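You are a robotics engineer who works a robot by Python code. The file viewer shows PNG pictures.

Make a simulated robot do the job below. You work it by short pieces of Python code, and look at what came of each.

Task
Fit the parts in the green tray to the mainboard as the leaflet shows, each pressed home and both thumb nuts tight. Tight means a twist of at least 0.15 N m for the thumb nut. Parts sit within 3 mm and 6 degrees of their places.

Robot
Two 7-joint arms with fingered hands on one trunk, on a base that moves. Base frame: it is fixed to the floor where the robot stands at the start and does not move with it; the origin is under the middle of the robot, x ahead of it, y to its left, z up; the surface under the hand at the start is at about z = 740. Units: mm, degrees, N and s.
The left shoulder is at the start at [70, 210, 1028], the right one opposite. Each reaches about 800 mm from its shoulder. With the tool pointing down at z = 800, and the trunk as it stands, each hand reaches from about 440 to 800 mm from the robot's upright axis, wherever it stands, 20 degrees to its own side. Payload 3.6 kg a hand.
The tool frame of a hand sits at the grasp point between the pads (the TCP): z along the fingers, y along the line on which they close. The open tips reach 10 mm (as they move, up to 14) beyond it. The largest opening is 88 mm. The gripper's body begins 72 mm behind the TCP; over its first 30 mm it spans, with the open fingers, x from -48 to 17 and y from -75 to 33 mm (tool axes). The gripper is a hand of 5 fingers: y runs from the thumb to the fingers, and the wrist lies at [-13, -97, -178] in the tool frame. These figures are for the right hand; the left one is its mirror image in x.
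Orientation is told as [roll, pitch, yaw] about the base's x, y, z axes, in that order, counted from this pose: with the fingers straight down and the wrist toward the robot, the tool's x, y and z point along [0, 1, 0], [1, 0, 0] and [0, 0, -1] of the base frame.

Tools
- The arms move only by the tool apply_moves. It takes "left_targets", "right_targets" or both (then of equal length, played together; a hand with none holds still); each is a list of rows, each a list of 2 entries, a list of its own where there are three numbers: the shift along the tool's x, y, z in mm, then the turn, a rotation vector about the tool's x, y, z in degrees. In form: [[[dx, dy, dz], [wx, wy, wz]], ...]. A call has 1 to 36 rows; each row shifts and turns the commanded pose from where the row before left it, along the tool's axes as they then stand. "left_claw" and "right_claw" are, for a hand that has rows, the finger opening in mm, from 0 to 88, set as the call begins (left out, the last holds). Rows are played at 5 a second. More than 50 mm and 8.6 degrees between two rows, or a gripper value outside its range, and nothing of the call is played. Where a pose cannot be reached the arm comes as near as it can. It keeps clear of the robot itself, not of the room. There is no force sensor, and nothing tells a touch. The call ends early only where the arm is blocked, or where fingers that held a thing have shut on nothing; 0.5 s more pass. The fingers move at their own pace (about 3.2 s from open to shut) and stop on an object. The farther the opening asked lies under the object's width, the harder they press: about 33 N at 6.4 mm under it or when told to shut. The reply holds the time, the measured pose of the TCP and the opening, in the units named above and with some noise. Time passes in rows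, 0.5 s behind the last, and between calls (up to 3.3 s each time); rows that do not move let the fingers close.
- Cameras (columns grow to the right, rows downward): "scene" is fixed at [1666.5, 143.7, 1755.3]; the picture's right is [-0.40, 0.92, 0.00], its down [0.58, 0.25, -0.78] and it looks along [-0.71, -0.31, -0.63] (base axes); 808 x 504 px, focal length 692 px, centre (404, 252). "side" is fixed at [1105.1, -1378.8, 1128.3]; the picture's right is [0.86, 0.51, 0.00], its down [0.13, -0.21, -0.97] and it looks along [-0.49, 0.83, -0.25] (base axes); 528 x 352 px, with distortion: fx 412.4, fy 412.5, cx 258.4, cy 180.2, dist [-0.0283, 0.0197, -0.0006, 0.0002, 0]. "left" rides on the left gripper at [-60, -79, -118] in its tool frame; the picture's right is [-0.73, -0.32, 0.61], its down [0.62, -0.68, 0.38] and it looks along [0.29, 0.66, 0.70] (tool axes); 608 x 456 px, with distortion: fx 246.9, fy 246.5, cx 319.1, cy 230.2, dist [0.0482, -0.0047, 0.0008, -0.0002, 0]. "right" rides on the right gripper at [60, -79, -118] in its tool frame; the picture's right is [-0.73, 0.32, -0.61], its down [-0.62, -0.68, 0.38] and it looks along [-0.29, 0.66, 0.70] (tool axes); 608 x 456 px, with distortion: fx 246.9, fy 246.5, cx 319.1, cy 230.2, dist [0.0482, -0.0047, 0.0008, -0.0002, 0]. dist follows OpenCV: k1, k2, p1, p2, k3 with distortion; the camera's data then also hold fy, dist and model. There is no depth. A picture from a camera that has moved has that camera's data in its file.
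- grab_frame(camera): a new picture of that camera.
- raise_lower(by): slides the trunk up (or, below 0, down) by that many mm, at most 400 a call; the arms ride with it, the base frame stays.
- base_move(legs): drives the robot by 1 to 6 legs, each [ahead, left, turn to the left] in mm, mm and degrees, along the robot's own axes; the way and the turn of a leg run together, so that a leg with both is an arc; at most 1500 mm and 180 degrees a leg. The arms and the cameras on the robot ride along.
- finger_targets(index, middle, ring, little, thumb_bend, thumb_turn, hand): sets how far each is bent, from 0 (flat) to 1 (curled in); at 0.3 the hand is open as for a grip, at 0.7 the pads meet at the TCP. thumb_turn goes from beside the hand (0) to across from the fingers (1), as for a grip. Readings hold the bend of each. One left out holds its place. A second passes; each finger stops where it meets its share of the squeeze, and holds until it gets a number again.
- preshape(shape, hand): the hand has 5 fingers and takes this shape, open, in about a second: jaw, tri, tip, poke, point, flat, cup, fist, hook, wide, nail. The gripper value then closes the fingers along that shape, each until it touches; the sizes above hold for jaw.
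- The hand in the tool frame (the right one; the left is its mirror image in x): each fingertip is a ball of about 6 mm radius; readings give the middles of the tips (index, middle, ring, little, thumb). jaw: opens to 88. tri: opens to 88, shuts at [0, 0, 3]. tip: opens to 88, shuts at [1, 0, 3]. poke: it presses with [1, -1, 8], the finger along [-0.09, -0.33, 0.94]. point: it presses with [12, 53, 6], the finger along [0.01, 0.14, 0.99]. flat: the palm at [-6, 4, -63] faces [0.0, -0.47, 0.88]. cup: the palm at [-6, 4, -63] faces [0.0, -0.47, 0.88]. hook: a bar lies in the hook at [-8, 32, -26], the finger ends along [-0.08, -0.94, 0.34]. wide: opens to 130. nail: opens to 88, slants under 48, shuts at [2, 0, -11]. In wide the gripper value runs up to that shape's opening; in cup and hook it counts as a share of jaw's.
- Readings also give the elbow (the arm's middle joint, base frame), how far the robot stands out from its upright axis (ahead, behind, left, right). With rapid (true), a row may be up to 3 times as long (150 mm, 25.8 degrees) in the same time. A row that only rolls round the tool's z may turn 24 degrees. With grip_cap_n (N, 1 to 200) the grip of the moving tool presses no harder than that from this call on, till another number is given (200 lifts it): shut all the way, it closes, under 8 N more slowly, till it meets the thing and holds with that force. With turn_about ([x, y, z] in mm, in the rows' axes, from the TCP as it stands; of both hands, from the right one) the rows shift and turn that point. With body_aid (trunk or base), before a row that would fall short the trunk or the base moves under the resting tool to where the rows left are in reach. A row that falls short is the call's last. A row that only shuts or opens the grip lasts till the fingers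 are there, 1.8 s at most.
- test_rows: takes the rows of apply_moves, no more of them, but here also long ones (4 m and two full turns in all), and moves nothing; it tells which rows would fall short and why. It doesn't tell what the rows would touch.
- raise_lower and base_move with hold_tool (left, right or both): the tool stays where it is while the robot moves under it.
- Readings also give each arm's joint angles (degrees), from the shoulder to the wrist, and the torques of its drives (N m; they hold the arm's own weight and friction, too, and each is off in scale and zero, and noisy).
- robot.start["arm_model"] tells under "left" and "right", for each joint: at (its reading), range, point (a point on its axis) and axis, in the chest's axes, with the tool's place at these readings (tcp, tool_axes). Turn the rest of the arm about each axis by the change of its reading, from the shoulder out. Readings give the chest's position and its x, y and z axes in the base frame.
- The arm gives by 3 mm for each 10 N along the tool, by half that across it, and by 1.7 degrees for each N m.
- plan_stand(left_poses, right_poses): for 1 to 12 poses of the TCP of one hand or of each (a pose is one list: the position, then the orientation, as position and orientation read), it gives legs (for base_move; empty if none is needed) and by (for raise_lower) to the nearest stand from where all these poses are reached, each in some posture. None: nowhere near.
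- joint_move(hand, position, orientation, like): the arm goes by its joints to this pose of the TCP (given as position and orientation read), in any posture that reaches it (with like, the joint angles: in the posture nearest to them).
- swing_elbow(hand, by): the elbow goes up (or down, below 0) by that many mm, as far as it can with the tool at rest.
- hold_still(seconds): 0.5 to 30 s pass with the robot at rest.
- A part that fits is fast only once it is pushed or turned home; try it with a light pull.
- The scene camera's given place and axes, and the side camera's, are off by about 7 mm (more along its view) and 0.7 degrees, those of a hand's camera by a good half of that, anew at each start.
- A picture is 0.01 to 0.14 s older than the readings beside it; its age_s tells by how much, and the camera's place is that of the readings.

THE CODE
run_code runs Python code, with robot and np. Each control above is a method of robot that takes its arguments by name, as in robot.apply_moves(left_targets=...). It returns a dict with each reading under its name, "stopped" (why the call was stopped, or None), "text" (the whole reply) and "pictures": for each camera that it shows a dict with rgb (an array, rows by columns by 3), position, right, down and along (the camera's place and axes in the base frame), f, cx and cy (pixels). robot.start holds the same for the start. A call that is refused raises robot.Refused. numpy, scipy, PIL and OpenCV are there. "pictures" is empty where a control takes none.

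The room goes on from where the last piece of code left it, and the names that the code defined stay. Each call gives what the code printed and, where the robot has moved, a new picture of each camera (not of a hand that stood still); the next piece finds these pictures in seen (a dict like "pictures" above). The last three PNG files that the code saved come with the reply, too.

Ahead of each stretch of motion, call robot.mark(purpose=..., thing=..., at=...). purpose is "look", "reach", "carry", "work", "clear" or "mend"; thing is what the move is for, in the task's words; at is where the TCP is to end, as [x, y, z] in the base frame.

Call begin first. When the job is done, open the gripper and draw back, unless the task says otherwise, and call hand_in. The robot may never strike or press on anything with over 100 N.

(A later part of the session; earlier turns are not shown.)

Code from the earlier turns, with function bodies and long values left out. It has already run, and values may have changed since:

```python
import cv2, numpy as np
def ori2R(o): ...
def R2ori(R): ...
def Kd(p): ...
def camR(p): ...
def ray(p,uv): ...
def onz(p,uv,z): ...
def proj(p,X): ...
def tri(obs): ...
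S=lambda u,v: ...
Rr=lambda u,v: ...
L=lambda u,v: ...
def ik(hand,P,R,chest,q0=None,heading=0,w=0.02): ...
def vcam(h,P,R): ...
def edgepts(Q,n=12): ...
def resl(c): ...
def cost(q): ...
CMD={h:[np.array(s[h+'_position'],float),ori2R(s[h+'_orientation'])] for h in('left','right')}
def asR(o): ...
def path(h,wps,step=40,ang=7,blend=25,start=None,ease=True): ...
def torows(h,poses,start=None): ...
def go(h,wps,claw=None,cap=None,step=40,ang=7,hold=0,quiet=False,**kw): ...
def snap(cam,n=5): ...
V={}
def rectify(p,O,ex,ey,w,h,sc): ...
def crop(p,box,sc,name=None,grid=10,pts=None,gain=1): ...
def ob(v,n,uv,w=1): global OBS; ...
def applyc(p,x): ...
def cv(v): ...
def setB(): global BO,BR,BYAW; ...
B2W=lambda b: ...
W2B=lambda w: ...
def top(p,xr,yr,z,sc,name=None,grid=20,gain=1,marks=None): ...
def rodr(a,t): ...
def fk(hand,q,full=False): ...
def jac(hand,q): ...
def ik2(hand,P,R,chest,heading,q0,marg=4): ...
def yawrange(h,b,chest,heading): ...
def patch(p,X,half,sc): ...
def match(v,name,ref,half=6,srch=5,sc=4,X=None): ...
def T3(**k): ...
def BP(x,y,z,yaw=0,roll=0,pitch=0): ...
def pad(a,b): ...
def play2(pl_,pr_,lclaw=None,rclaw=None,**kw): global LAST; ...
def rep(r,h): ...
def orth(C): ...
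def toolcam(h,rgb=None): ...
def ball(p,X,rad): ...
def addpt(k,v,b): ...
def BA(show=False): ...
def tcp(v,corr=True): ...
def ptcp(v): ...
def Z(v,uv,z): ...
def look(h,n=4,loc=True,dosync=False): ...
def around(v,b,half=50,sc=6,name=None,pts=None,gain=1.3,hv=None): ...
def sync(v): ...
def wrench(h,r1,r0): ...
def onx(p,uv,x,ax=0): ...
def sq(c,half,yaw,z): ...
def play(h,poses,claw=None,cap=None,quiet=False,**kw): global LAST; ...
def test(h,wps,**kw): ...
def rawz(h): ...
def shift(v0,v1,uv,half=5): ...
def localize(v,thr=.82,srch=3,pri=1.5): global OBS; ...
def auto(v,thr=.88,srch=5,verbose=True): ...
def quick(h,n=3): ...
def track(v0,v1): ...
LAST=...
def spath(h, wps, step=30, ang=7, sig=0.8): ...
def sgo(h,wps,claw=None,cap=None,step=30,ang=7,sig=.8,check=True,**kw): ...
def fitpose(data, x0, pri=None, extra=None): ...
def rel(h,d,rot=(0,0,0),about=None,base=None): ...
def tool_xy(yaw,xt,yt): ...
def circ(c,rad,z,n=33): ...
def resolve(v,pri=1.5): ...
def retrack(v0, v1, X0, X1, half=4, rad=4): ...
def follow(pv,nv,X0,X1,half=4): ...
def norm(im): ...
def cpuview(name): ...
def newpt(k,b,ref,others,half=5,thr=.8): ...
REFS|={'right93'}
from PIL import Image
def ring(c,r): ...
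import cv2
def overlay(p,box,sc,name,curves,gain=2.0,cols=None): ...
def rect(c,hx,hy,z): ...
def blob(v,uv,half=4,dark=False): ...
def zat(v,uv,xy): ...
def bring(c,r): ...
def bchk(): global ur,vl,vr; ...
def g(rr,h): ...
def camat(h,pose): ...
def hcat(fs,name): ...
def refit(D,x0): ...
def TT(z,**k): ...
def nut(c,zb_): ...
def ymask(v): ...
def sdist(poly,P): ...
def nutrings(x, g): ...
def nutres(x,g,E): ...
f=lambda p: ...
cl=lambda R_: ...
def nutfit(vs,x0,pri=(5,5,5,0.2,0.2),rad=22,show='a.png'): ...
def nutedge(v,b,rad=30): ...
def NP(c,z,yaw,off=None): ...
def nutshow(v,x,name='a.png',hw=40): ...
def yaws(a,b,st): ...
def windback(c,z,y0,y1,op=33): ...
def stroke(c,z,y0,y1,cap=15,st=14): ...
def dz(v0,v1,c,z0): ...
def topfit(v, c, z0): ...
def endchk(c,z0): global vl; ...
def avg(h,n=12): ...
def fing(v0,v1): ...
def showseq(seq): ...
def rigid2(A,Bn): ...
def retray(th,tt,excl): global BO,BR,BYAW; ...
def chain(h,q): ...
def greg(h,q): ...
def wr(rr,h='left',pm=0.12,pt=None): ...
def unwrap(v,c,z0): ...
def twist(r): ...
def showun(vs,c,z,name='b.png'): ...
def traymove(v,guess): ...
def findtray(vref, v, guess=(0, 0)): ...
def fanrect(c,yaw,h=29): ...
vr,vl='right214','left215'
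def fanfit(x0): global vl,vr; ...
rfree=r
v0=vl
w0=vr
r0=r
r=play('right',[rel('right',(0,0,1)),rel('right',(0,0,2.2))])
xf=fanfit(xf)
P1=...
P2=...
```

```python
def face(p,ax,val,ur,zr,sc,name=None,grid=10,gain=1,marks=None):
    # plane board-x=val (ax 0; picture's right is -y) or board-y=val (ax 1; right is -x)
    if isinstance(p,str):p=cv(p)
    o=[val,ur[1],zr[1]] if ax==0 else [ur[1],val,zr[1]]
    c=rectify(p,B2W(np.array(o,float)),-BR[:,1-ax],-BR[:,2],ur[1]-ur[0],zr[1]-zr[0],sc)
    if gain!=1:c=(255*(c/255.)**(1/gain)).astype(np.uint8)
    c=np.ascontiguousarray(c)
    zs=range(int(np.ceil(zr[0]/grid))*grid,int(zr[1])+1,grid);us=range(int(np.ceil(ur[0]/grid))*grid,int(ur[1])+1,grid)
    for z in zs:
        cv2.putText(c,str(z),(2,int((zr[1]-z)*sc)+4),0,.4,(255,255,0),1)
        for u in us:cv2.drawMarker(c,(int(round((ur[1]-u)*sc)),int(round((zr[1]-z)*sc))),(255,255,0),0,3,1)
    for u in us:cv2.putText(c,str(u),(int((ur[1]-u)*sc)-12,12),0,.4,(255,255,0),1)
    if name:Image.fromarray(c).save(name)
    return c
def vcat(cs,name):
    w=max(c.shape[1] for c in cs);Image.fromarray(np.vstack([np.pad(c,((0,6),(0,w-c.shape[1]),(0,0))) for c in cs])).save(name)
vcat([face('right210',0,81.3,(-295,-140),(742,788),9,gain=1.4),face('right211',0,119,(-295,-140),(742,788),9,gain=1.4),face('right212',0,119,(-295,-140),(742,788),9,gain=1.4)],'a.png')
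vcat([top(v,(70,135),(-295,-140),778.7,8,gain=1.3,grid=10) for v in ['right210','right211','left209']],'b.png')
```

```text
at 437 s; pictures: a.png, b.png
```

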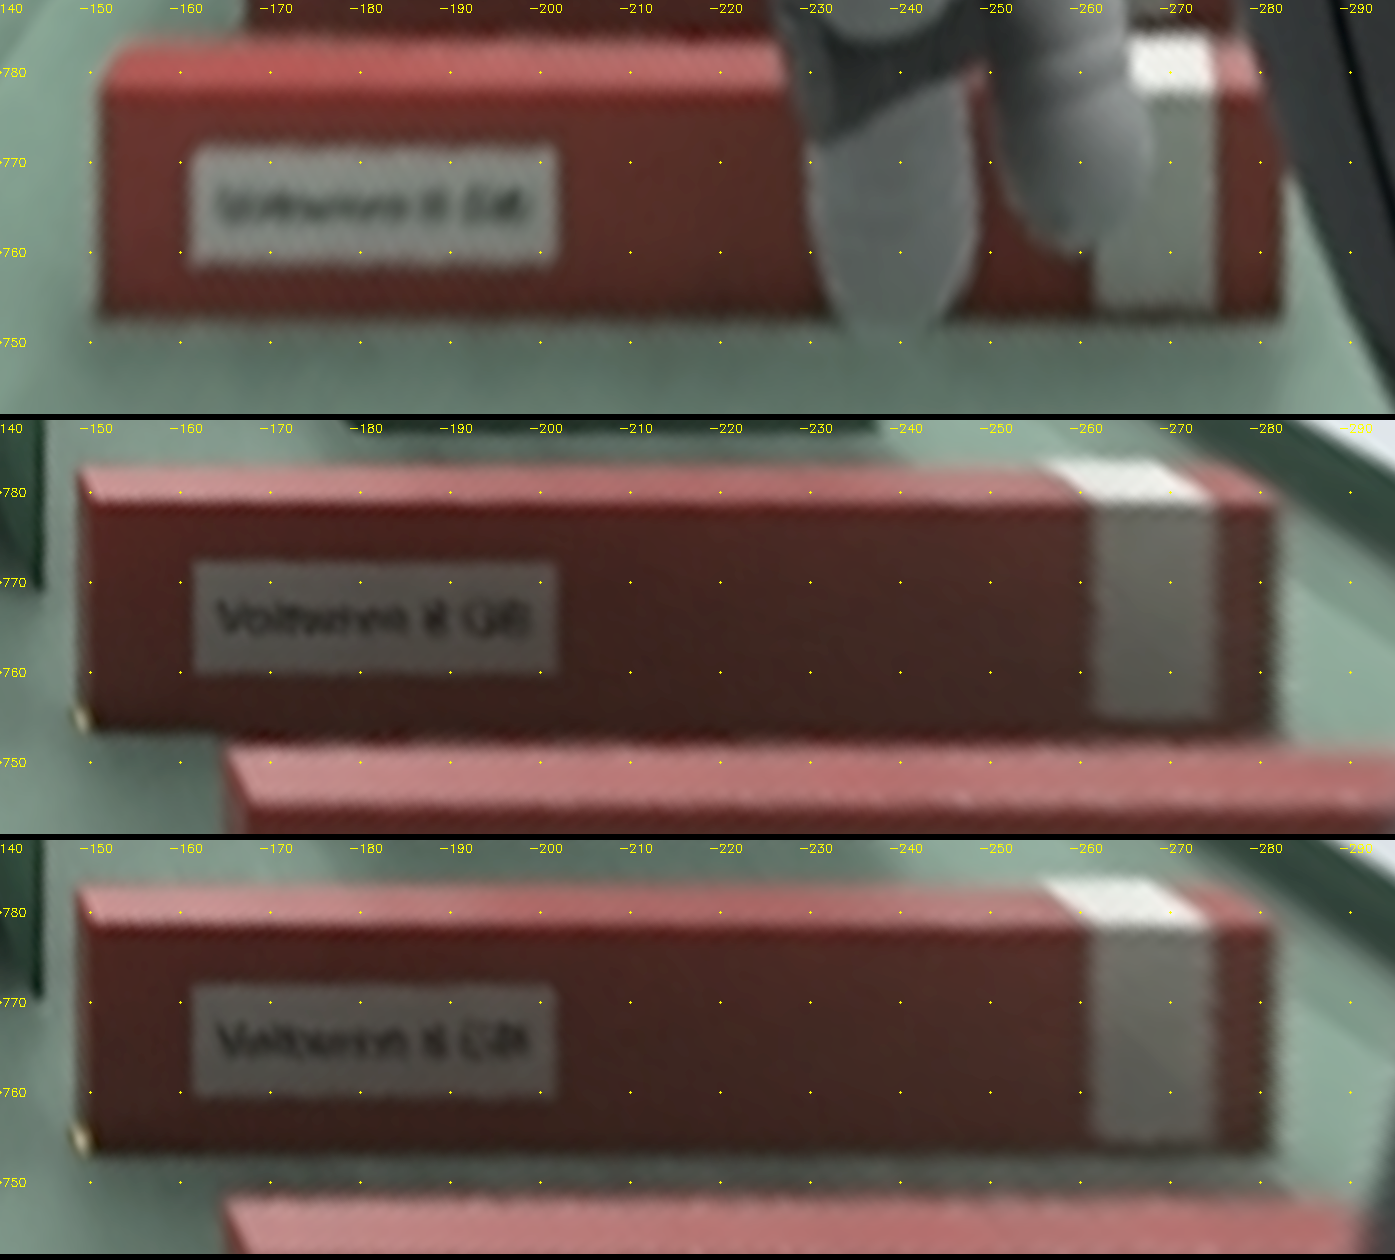

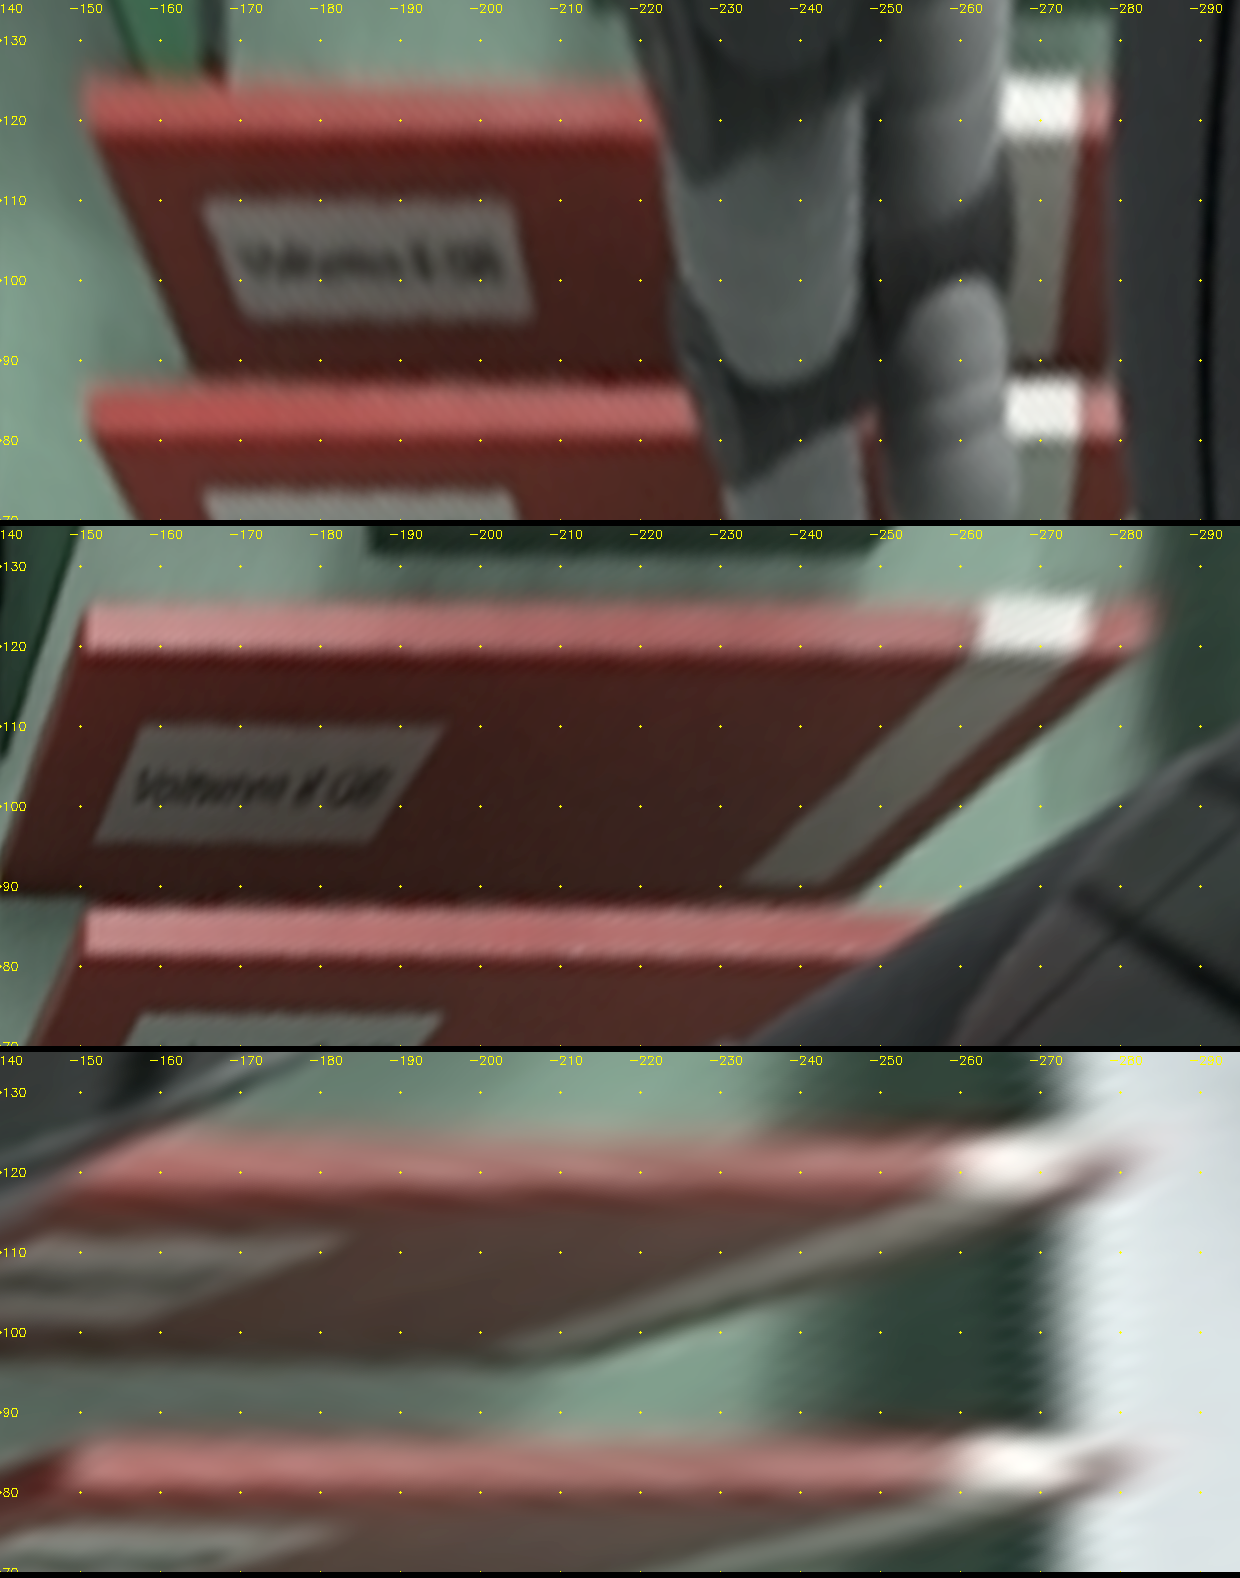

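```python
for v in V:
    t=V[v].get('tips')
    if t is not None and t[0][1]-t[4][1]<32 and t[2][2]<-30 and t[1][2]>-10:
        P,R=tcp(v);print(v,W2B(P).round(0),(R2ori(R)-[0,0,BYAW]).round(0),t[0],t[1],t[4])
print([ (v,W2B(cv(v)['position']).round(0).tolist()) for v in V if v.startswith('left') and v[4:].isdigit() and 140<int(v[4:])<182])
```

```text
left14 [140. 153. 764.] [  0.   0. -45.] [-7.0, 13.5, 3.4] [7.2, 15.0, 2.9] [0.7, -15.2, 2.4]
left17 [148. 143. 768.] [  0.  -0. -45.] [-6.3, 11.9, 3.6] [7.2, 15.0, 2.9] [0.2, -13.2, 1.9]
left19 [ 43.  16. 808.] [ 0.  0. -9.] [-7.1, 13.5, 3.3] [7.7, 12.6, 3.1] [-0.1, -13.8, 2.4]
right94 [ -71. -291.  763.] [-0.  0. 30.] [7.9, 8.6, 2.7] [-6.9, 8.6, 2.5] [-0.4, -7.6, 2.2]
right99 [-63. -90. 794.] [ 0. -0. 30.] [7.4, 9.4, 3.3] [-6.9, 8.6, 2.5] [-0.4, -7.6, 2.2]
right101 [-64. -91. 790.] [ 0. -0. 30.] [7.4, 9.4, 3.3] [-6.9, 8.6, 2.5] [-0.4, -7.6, 2.2]
right102 [-64. -92. 784.] [ 0. -0. 30.] [7.4, 9.4, 3.3] [-7.7, 9.0, 3.1] [0.2, -9.9, 2.2]
right103 [-64. -91. 783.] [ 0. -0. 30.] [7.2, 9.1, 2.3] [-7.9, 8.2, 1.9] [0.2, -9.9, 2.2]
right105 [-63. -90. 785.] [ 0. -0. 30.] [7.3, 8.7, 3.4] [-8.3, 8.9, 2.8] [0.2, -9.9, 2.2]
right107 [-62. -90. 779.] [ 0. -0. 30.] [7.4, 8.0, 2.1] [-8.4, 8.8, 2.1] [0.2, -9.9, 2.2]
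right109 [-62. -90. 777.] [ 0. -0. 30.] [6.1, 8.2, 2.0] [-8.4, 8.8, 2.1] [-0.6, -8.9, 2.5]
right111 [-63. -89. 782.] [ 0. -0. 30.] [6.6, 7.9, 2.8] [-8.4, 8.8, 2.1] [-0.6, -8.9, 2.5]
right113 [-63. -91. 783.] [ 0. -0. 30.] [6.6, 7.9, 2.8] [-8.4, 8.8, 2.1] [-0.6, -8.9, 2.5]
right115 [-63. -90. 778.] [ 0. -0. 30.] [6.6, 7.9, 2.8] [-7.7, 9.5, 3.5] [-0.6, -8.9, 2.5]
right116 [-62. -90. 776.] [ 0. -1. 30.] [6.7, 8.4, 2.4] [-7.5, 8.0, 2.6] [-0.9, -7.5, 2.0]
right117 [-63. -90. 777.] [ 0. -0. 30.] [6.7, 8.4, 2.4] [-6.8, 9.0, 1.8] [-0.4, -8.3, 2.0]
right118 [-63. -90. 777.] [ 0. -0. 30.] [6.7, 8.4, 2.4] [-6.8, 9.0, 1.8] [-0.4, -8.3, 2.0]
right119 [-19. -88. 785.] [ 0. -0. 30.] [7.6, 2.0, 3.6] [-8.2, 4.7, 2.9] [0.0, -3.2, 1.4]
right121 [-18. -87. 775.] [ 0. -1. 30.] [6.8, -0.3, 3.2] [-8.4, 0.5, 1.3] [1.4, 2.4, 1.4]
right122 [ 15.   0. 788.] [ 0. -0. 10.] [11.7, 2.5, 4.0] [-8.6, -2.3, -0.4] [1.2, 3.1, -3.0]
right124 [ 14.   1. 779.] [ 1. -0. 11.] [7.3, 8.5, 2.4] [-6.7, 8.5, 3.2] [-1.2, -7.3, 2.4]
left145 [169.  86. 776.] [  0.   0. -45.] [-7.5, 13.1, 3.4] [8.0, 13.8, 4.1] [-0.1, -15.3, 1.5]
left146 [169.  87. 797.] [  0.  -0. -42.] [-6.8, 11.5, 4.5] [7.0, 12.7, 3.7] [-0.1, -15.3, 1.5]
left147 [ 15.  50. 817.] [-0. -0. 80.] [-6.8, 11.5, 4.5] [8.3, 11.6, 3.1] [-1.6, -14.5, 2.2]
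left148 [ 15.  52. 809.] [ 0. -0. 80.] [-6.8, 11.5, 4.5] [8.2, 12.7, 2.7] [0.8, -15.4, 1.9]
left149 [ 15.  51. 808.] [ 0. -0. 20.] [-5.6, 11.9, 2.4] [8.2, 12.7, 2.7] [0.6, -13.6, 2.3]
left150 [ 15.  52. 808.] [   0.    0. -140.] [-7.5, 12.0, 4.1] [8.0, 12.4, 4.0] [0.6, -13.6, 2.3]
left151 [ 15.  53. 807.] [  -0.   -0. -143.] [-7.5, 12.0, 4.1] [7.4, 12.7, 2.8] [0.6, -13.6, 2.3]
left152 [ 15.  53. 808.] [  -0.    0. -143.] [-7.5, 12.0, 4.1] [7.4, 12.7, 2.8] [0.6, -13.6, 2.3]
left154 [ 16.  52. 804.] [  -0.    0. -143.] [-7.2, 13.0, 3.7] [7.2, 12.7, 3.4] [0.0, -14.0, 2.0]
left156 [ 16.  53. 803.] [  -0.   -0. -143.] [-8.5, 12.9, 3.3] [8.1, 12.9, 2.7] [0.9, -13.7, 2.3]
left157 [ 15.  52. 804.] [  -0.    0. -143.] [-6.8, 12.7, 3.4] [6.9, 12.7, 3.1] [-0.1, -13.3, 1.7]
left158 [ 16.  53. 804.] [   0.    0. -143.] [-7.0, 12.6, 3.1] [8.4, 13.3, 2.9] [0.2, -13.2, 1.9]
left160 [ 14.  52. 804.] [ 1. -0. 25.] [-8.3, 12.1, 2.7] [8.1, 13.3, 3.2] [-0.3, -13.3, 2.1]
left161 [ 14.  52. 804.] [  0.  -0. -30.] [-8.3, 12.1, 2.7] [8.1, 13.3, 3.2] [0.2, -13.6, 1.8]
left162 [ 14.  54. 804.] [  0.   0. -85.] [-8.3, 12.1, 2.7] [8.1, 13.3, 3.2] [-0.5, -12.6, 2.3]
left163 [ 16.  54. 804.] [  -0.    0. -143.] [-6.2, 12.9, 3.1] [8.2, 13.4, 3.0] [0.7, -13.1, 1.5]
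left164 [ 14.  52. 805.] [ 0. -0. 80.] [-7.1, 11.8, 3.4] [9.1, 12.3, 3.3] [0.2, -14.0, 2.2]
left165 [ 14.  53. 805.] [ 0. -0. 40.] [-7.1, 11.8, 3.4] [7.5, 12.3, 3.6] [1.2, -14.8, 2.7]
left166 [ 14.  53. 805.] [ 1.  0. -0.] [-7.1, 11.8, 3.4] [7.1, 12.9, 2.8] [0.9, -14.0, 2.3]
left167 [ 15.  53. 805.] [  0.   0. -45.] [-7.1, 11.8, 3.4] [7.1, 12.9, 2.8] [0.9, -14.0, 2.3]
left168 [ 16.  53. 805.] [ -0.  -0. -95.] [-6.5, 13.0, 3.0] [7.7, 11.7, 2.9] [-1.6, -13.9, 2.4]
left169 [ 16.  51. 805.] [   0.   -0. -143.] [-6.7, 13.5, 2.4] [7.8, 11.4, 3.2] [-4.4, -13.9, 1.9]
left170 [ 14.  52. 806.] [  0.   0. -60.] [-8.9, 9.3, 3.9] [8.0, 13.0, 3.3] [1.4, -14.7, 2.1]
left171 [ 17.  54. 806.] [  0.  -0. -75.] [-9.8, 12.0, 4.1] [7.5, 10.3, 2.6] [-4.8, -13.5, 2.2]
left172 [ 19.  53. 806.] [  0.   0. -90.] [-6.9, 13.7, 3.8] [8.0, 9.5, 1.8] [-4.7, -12.9, 1.8]
left177 [ 14.  53. 804.] [ -0.   0. -55.] [-6.6, 13.0, 2.9] [7.2, 14.6, 3.1] [0.2, -12.3, 2.6]
left178 [ 15.  53. 803.] [  0.  -0. -62.] [-6.6, 13.0, 2.9] [6.9, 12.7, 2.3] [-2.1, -14.4, 1.9]
left179 [ 15.  54. 804.] [ -0.   0. -70.] [-7.7, 13.1, 2.6] [6.9, 12.7, 2.3] [-3.4, -13.7, 1.5]
left180 [ 14.  53. 804.] [ -0.   0. -76.] [-8.0, 11.7, 2.9] [8.6, 13.6, 2.6] [-2.3, -12.8, 2.6]
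left184 [ 14. -54. 815.] [-0. -0. 72.] [-7.3, 14.2, 3.1] [7.1, 14.4, 3.3] [0.2, -12.2, 1.8]
left186 [ 14. -54. 807.] [-0. -0. 72.] [-7.3, 14.2, 3.1] [7.2, 15.6, 3.1] [0.2, -12.2, 1.8]
left187 [ 17. -51. 806.] [   0.   -0. -143.] [-7.9, 13.7, 3.4] [7.7, 14.3, 2.1] [-1.3, -13.8, 1.7]
left188 [ 16. -50. 804.] [   0.   -0. -146.] [-7.3, 14.2, 3.7] [8.3, 13.9, 3.0] [1.2, -12.9, 1.3]
left189 [ 16. -52. 804.] [   0.   -0. -146.] [-7.9, 12.4, 2.4] [6.4, 12.9, 3.9] [0.2, -13.4, 2.0]
left190 [ 15. -51. 804.] [   0.   -0. -146.] [-6.1, 12.9, 3.1] [7.2, 12.8, 3.4] [2.0, -14.2, 2.1]
left191 [ 15. -51. 804.] [  -0.   -0. -146.] [-7.4, 13.9, 2.6] [8.3, 12.9, 2.9] [1.7, -14.7, 1.5]
left192 [ 16. -52. 803.] [   0.   -1. -146.] [-7.6, 11.9, 3.0] [7.9, 12.3, 2.7] [1.4, -14.0, 2.0]
left193 [ 15. -52. 803.] [  0.   0. -20.] [-7.4, 12.1, 3.2] [5.7, 13.0, 2.9] [-0.9, -14.2, 2.0]
left194 [ 15. -50. 804.] [  0.  -0. -40.] [-10.2, 11.9, 4.5] [8.2, 12.4, 3.6] [-0.8, -12.9, 1.2]
left195 [ 15. -51. 803.] [ -0.   0. -60.] [-8.8, 11.9, 3.2] [9.5, 12.3, 2.7] [-0.5, -13.7, 1.9]
left196 [ 15. -51. 803.] [  0.  -0. -80.] [-8.0, 11.6, 4.0] [7.1, 11.8, 3.2] [-0.2, -14.1, 1.7]
left197 [ 16. -51. 803.] [  -0.   -0. -100.] [-7.7, 13.1, 3.6] [7.1, 11.8, 3.2] [-0.1, -14.1, 2.2]
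left198 [ 16. -52. 804.] [   0.   -0. -120.] [-7.1, 13.0, 4.8] [7.1, 11.8, 3.2] [-1.5, -13.8, 2.3]
left199 [ 16. -52. 803.] [   0.   -0. -140.] [-7.1, 13.0, 4.8] [9.3, 11.1, 2.7] [-1.5, -13.8, 2.3]
left200 [ 16. -53. 803.] [   0.   -1. -146.] [-7.1, 13.0, 4.8] [9.3, 11.1, 2.7] [-1.5, -13.8, 2.3]
left206 [ 26. 219. 773.] [ 0. -0.  0.] [-6.8, 10.1, 4.3] [7.1, 9.9, 4.5] [0.1, -11.5, 3.4]
[('left141', [76.0, 159.0, 922.0]), ('left143', [77.0, 158.0, 922.0]), ('left144', [72.0, 95.0, 901.0]), ('left145', [72.0, 96.0, 887.0]), ('left146', [71.0, 92.0, 907.0]), ('left147', [62.0, -36.0, 927.0]), ('left148', [63.0, -35.0, 919.0]), ('left149', [-35.0, -33.0, 918.0]), ('left150', [32.0, 149.0, 918.0]), ('left151', [38.0, 148.0, 917.0]), ('left152', [38.0, 148.0, 918.0]), ('left153', [62.0, -34.0, 915.0]), ('left154', [38.0, 147.0, 915.0]), ('left155', [63.0, -34.0, 914.0]), ('left156', [39.0, 148.0, 914.0]), ('left157', [38.0, 147.0, 915.0]), ('left158', [39.0, 148.0, 914.0]), ('left159', [64.0, -34.0, 915.0]), ('left160', [-29.0, -37.0, 914.0]), ('left161', [-83.0, 37.0, 914.0]), ('left162', [-54.0, 124.0, 914.0]), ('left163', [39.0, 148.0, 915.0]), ('left164', [62.0, -35.0, 914.0]), ('left165', [-4.0, -44.0, 914.0]), ('left166', [-62.0, -10.0, 914.0]), ('left167', [-83.0, 62.0, 915.0]), ('left168', [-39.0, 134.0, 915.0]), ('left169', [39.0, 146.0, 915.0]), ('left170', [-78.0, 87.0, 916.0]), ('left171', [-63.0, 111.0, 916.0]), ('left172', [-44.0, 129.0, 916.0]), ('left173', [-21.0, 112.0, 920.0]), ('left175', [-78.0, 82.0, 930.0]), ('left176', [-79.0, 79.0, 915.0]), ('left177', [-80.0, 80.0, 914.0]), ('left178', [-76.0, 91.0, 913.0]), ('left179', [-69.0, 103.0, 914.0]), ('left180', [-64.0, 113.0, 914.0]), ('left181', [73.0, 46.0, 901.0])]
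at 437 s; pictures: none, as the robot has not moved
```

```python
def toolside(vimg,vt,xt,sc=7,gain=2.0):
    P,R=tcp(vt);p=cv(vimg)
    c=rectify(p,P+R@np.array([xt,-55,-55.]),R[:,1],R[:,2],110,75,sc)
    c=np.ascontiguousarray((255*(c/255.)**(1/gain)).astype(np.uint8))
    for y in range(-50,51,10):
        cv2.putText(c,str(y),(int((y+55)*sc)-8,12),0,.4,(255,255,0),1)
        for z in range(-50,21,10): cv2.drawMarker(c,(int((y+55)*sc),int((z+55)*sc)),(255,255,0),0,3,1)
    for z in range(-50,21,10): cv2.putText(c,str(z),(2,int((z+55)*sc)+4),0,.4,(255,255,0),1)
    print(vimg,'cam in tool',(R.T@(p['position']-P)).round(0))
    return c
print([v for v in V if v[-3:].isdigit() and 99<=int(v[-3:])<=126])
A=np.hstack([toolside('right99','right99',7.5),toolside('left100','right99',7.5)])
B_=np.hstack([toolside('right99','right99',0),toolside('left125','right124',7.5) if 'left125' in V else toolside('left100','right99',0)])
vcat([A,B_],'a.png')
```

```text
['left100', 'right101', 'right102', 'right103', 'left104', 'right105', 'left106', 'right107', 'left108', 'right109', 'left110', 'right111', 'left112', 'right113', 'left114', 'right115', 'right116', 'right117', 'right118', 'right119', 'left120', 'right121', 'right122', 'left123', 'right124', 'left125', 'right126']
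right99 cam in tool [  54.  -78. -117.]
left100 cam in tool [ 163.  139. -130.]
right99 cam in tool [  54.  -78. -117.]
left125 cam in tool [ 145.   90. -141.]
at 437 s; pictures: a.png
```

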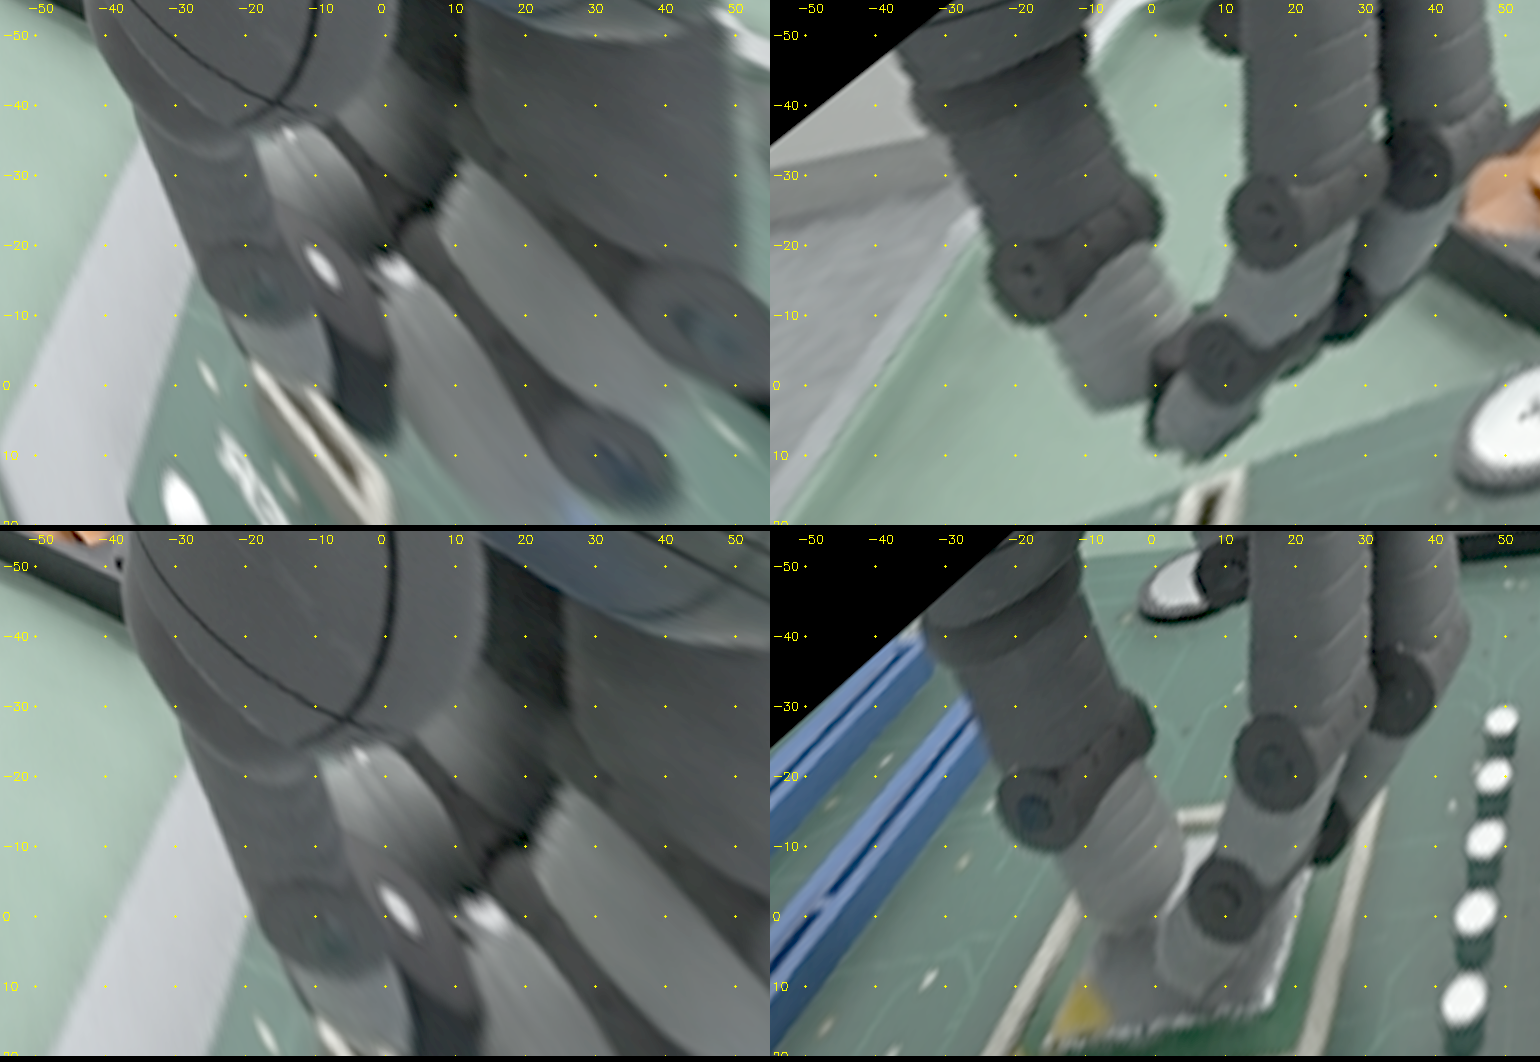

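```python
robot.mark(purpose='clear',thing='fan',at=B2W(np.array([16,-3,826])).tolist())
p0=rel('right',(0,0,-2.6))
play('right',[p0,p0,p0,p0,rel('right',(0,0,0)),rel('right',(0,0,6)),rel('right',(0,0,14)),rel('right',(2,-4,22))],claw=66,quiet=True)
robot.mark(purpose='reach',thing='memory module',at=B2W(np.array([83.8,-216.7,773])).tolist())
sgo('right',[BP(30,-60,832,0),BP(83.8,-216.7,815,0),BP(83.8,-216.7,795,0)],claw=26,step=32)
v=look('right'); w=quick('left'); localize(w)
vcat([top(v,(60,135),(-295,-140),778.7,7,gain=1.3,grid=10),face(v,0,81.1,(-295,-140),(742,788),7,gain=1.4)],'a.png')
around(w,(14.6,0,795),60,7,'b.png',gain=1.5);
```

```text
right t 441.4 stop None B [  83.08 -218.14  794.  ] ori [-0.1   0.   -0.29] gap 26.0 | cmd [  83.8 -216.7  795. ] [0. 0. 0.]
   q [100.4, 34.1, -125.3, 105.9, 46.2, -53.5, 93.9] tau [13.36, -0.79, 5.16, 0.42, -0.33, -0.08, 0.11] chest [122.2, 4.0, 1087.8] 
   tips [[6.5, 19.2, 3.6], [-8.1, 19.3, 3.2], [-20.8, -6.3, -46.8], [-30.8, -7.3, -52.4], [0.3, -20.6, 2.1]]
right228 few points 0
right228 raw [  84.36 -217.33  793.12] [-0.09 -0.23 -0.15] minus cmd [ 0.56 -0.63 -1.88]
right228 vis [  84.36 -217.33  793.12] [-0.09 -0.23 -0.15] minus cmd [ 0.56 -0.63 -1.88]
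left229 n 10 rms 0.3 corr [-0.31 -0.83 -0.4   0.06 -0.02 -0.04]
left229 box (np.float64(234.0), np.float64(114.0)) scale 7
at 441 s; pictures: scene, right, side, a.png, b.png
```

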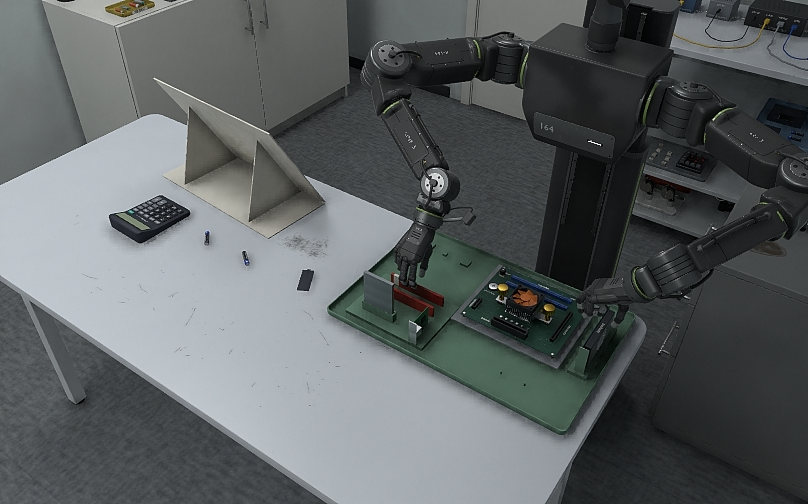

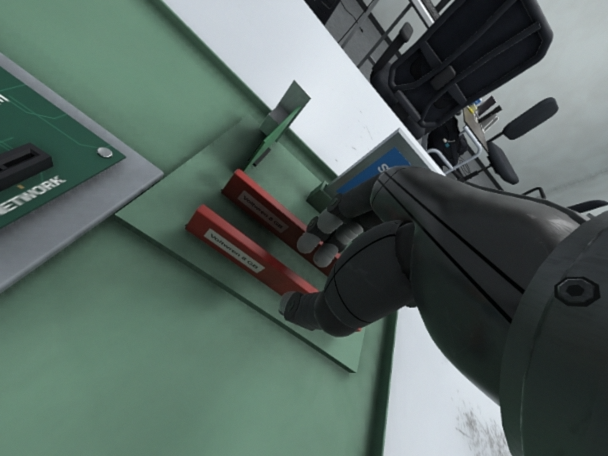

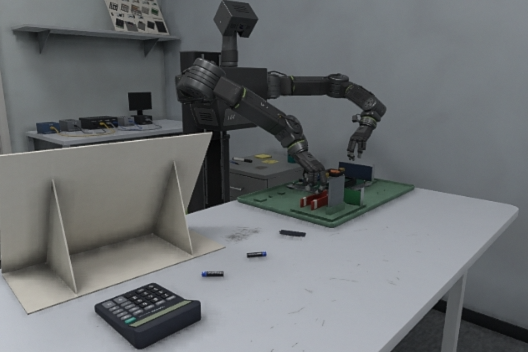

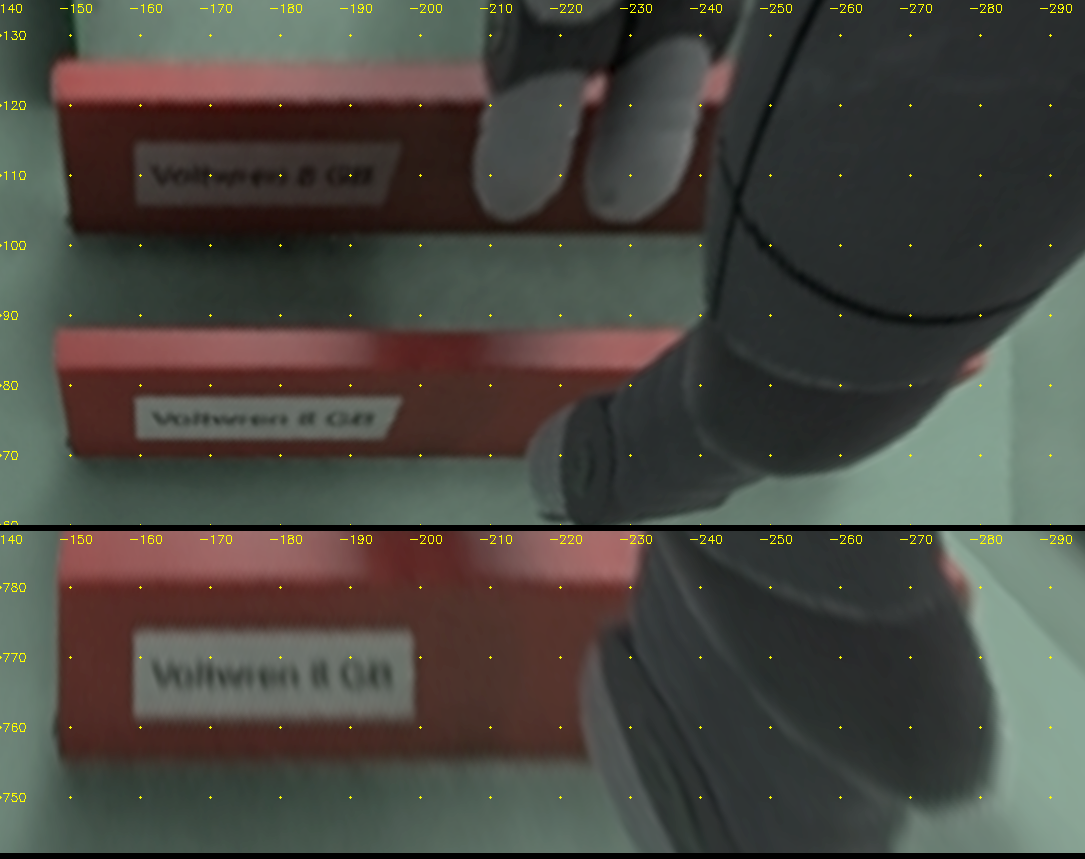

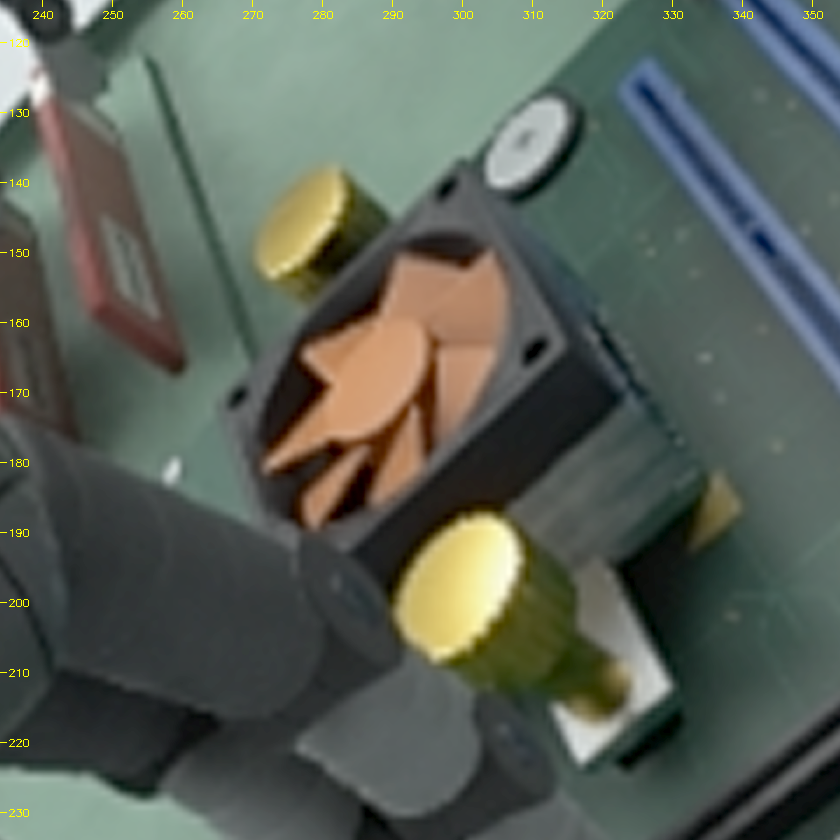

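```python
sgo('right',[rel('right',(.3,3.4,-8)),rel('right',(.3,3.4,-18.3))],step=12)
g0=quick('right')
play('right',[CMD['right']]*7,claw=0,cap=22)
g1=quick('right'); rg=LAST
robot.mark(purpose='carry',thing='memory module',at=B2W(np.array([-42.3,0,793])).tolist())
r=sgo('right',[rel('right',(0,0,16))],step=8)
wrench('right',r,rg)
g2=quick('right')
for i,g in enumerate([g0,g1,g2]): crop(V[g],(160,150,380,350),3,f't{i}.png',gain=1.4)
hcat([f't{i}.png' for i in range(3)],'a.png')
```

```text
right t 442.6 stop None B [  83.7 -212.9  778.3] ori [-0.1   0.   -0.29] gap 26.0 | cmd [  84.1 -213.3  776.7] [ 0.  0. -0.]
   q [97.9, 32.9, -125.0, 104.4, 44.1, -53.4, 95.3] tau [12.97, -0.84, 5.09, 0.34, -0.34, -0.03, 0.14] chest [122.2, 4.0, 1087.8] 
   tips [[6.5, 19.2, 3.6], [-8.1, 19.3, 3.2], [-20.8, -6.3, -46.8], [-30.8, -7.3, -52.4], [0.3, -20.6, 2.1]]
right t 445.2 stop None B [  84.23 -212.99  778.2 ] ori [-0.1  -0.1  -0.29] gap 1.2 | cmd [  84.1 -213.3  776.7] [ 0.  0. -0.]
   q [97.9, 32.9, -125.0, 104.4, 43.9, -53.5, 95.4] tau [12.74, -0.58, 4.67, 1.37, 0.11, 0.11, 0.04] chest [122.5, 3.9, 1087.8] 
   tips [[6.7, 4.9, 4.5], [-8.4, 5.0, 2.4], [-21.0, -5.6, -54.6], [-31.1, -6.6, -58.8], [0.1, -8.8, 2.2]]
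right t 446.6 stop None B [  84.16 -213.11  792.8 ] ori [-0.1   0.   -0.29] gap 1.2 | cmd [  84.1 -213.3  792.7] [0. 0. 0.]
   q [99.7, 33.6, -124.3, 105.6, 46.2, -54.3, 93.8] tau [14.03, -0.06, 5.43, 0.02, -0.23, 0.09, 0.07] chest [122.1, 4.0, 1087.8] 
   tips [[6.7, 4.9, 4.5], [-8.6, 5.1, 2.8], [-21.7, -4.8, -54.8], [-31.3, -5.0, -58.9], [0.1, -8.8, 2.2]]
wrench on tool (tool axes) [ 0.42 -4.04  1.11 -0.38 -0.09  0.07] | vertical only: F 2.1 at x,y 2.7 118.4
at 447 s; pictures: scene, right, side, t1.png, t2.png, a.png
```

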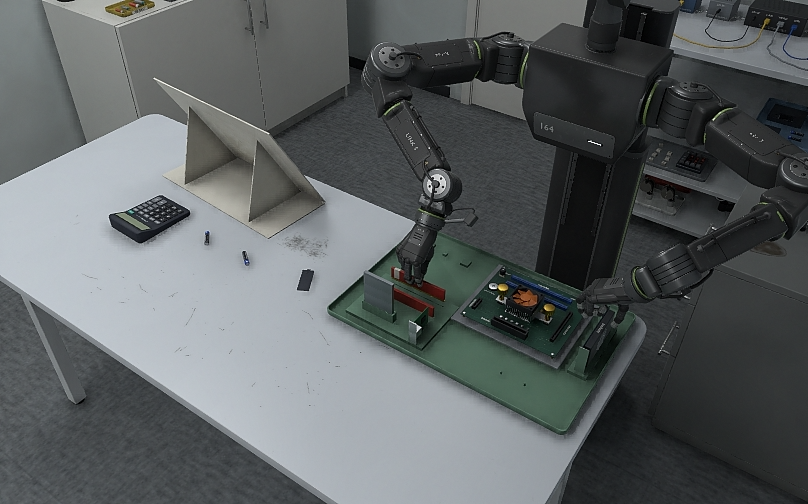

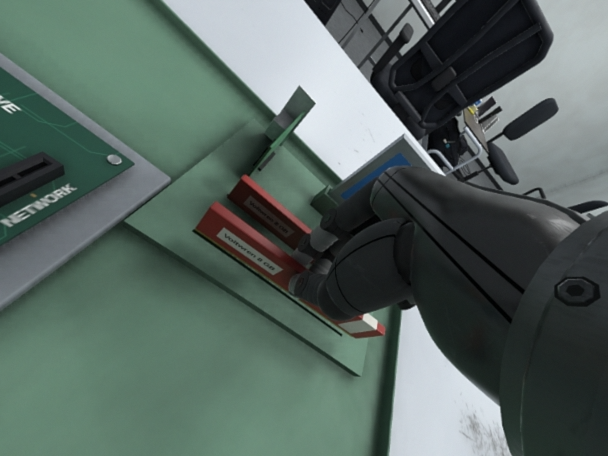

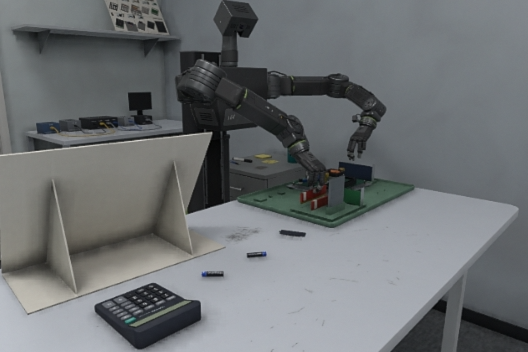

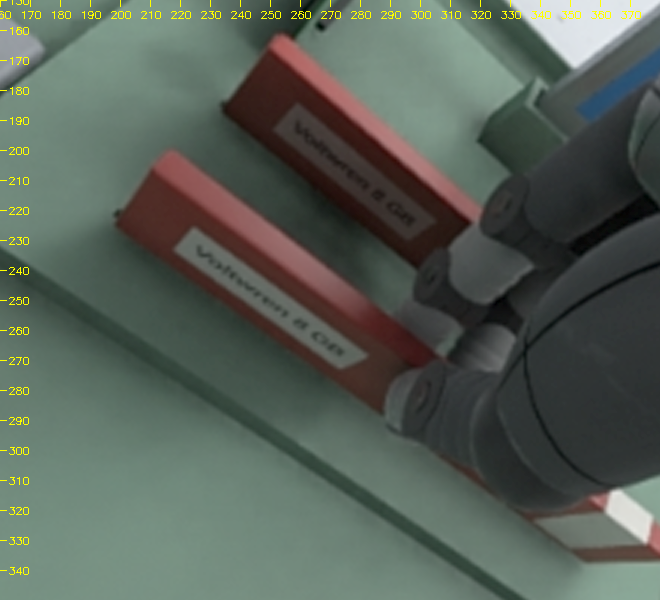

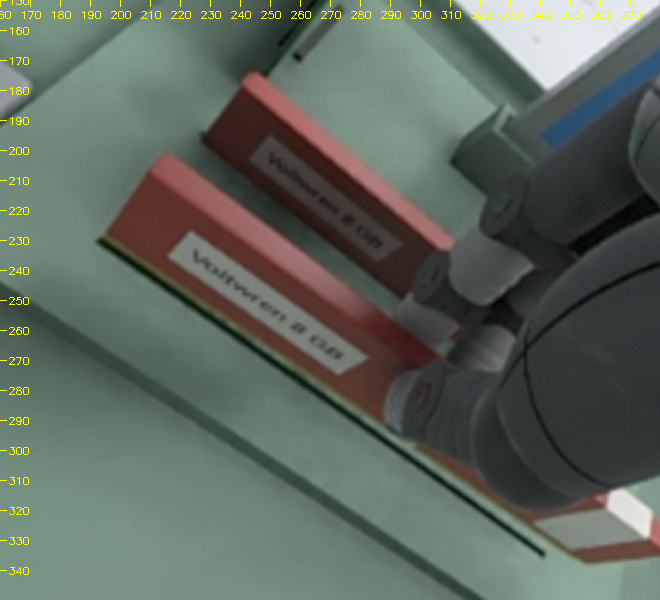

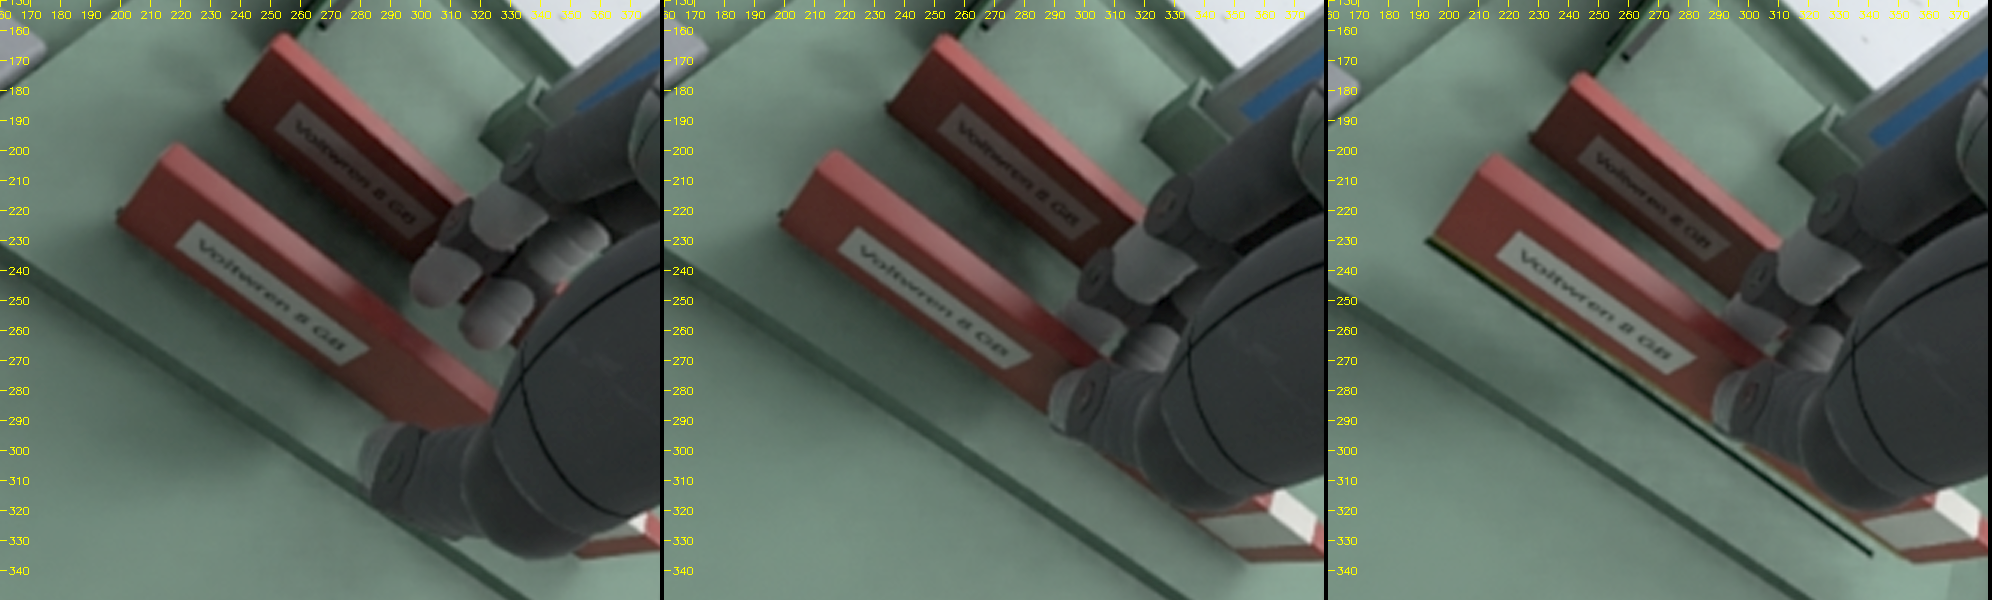

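```python
crop(V[g2],(185,190,305,300),10,'a.png',gain=1.4)
crop(V[g2],(285,280,400,350),10,'b.png',gain=1.4)
crop(V[g0],(185,185,305,295),10,'c.png',gain=1.4);print(g0,g1,g2)
```

```text
right230 right231 right232
at 447 s; pictures: a.png, b.png, c.png
```

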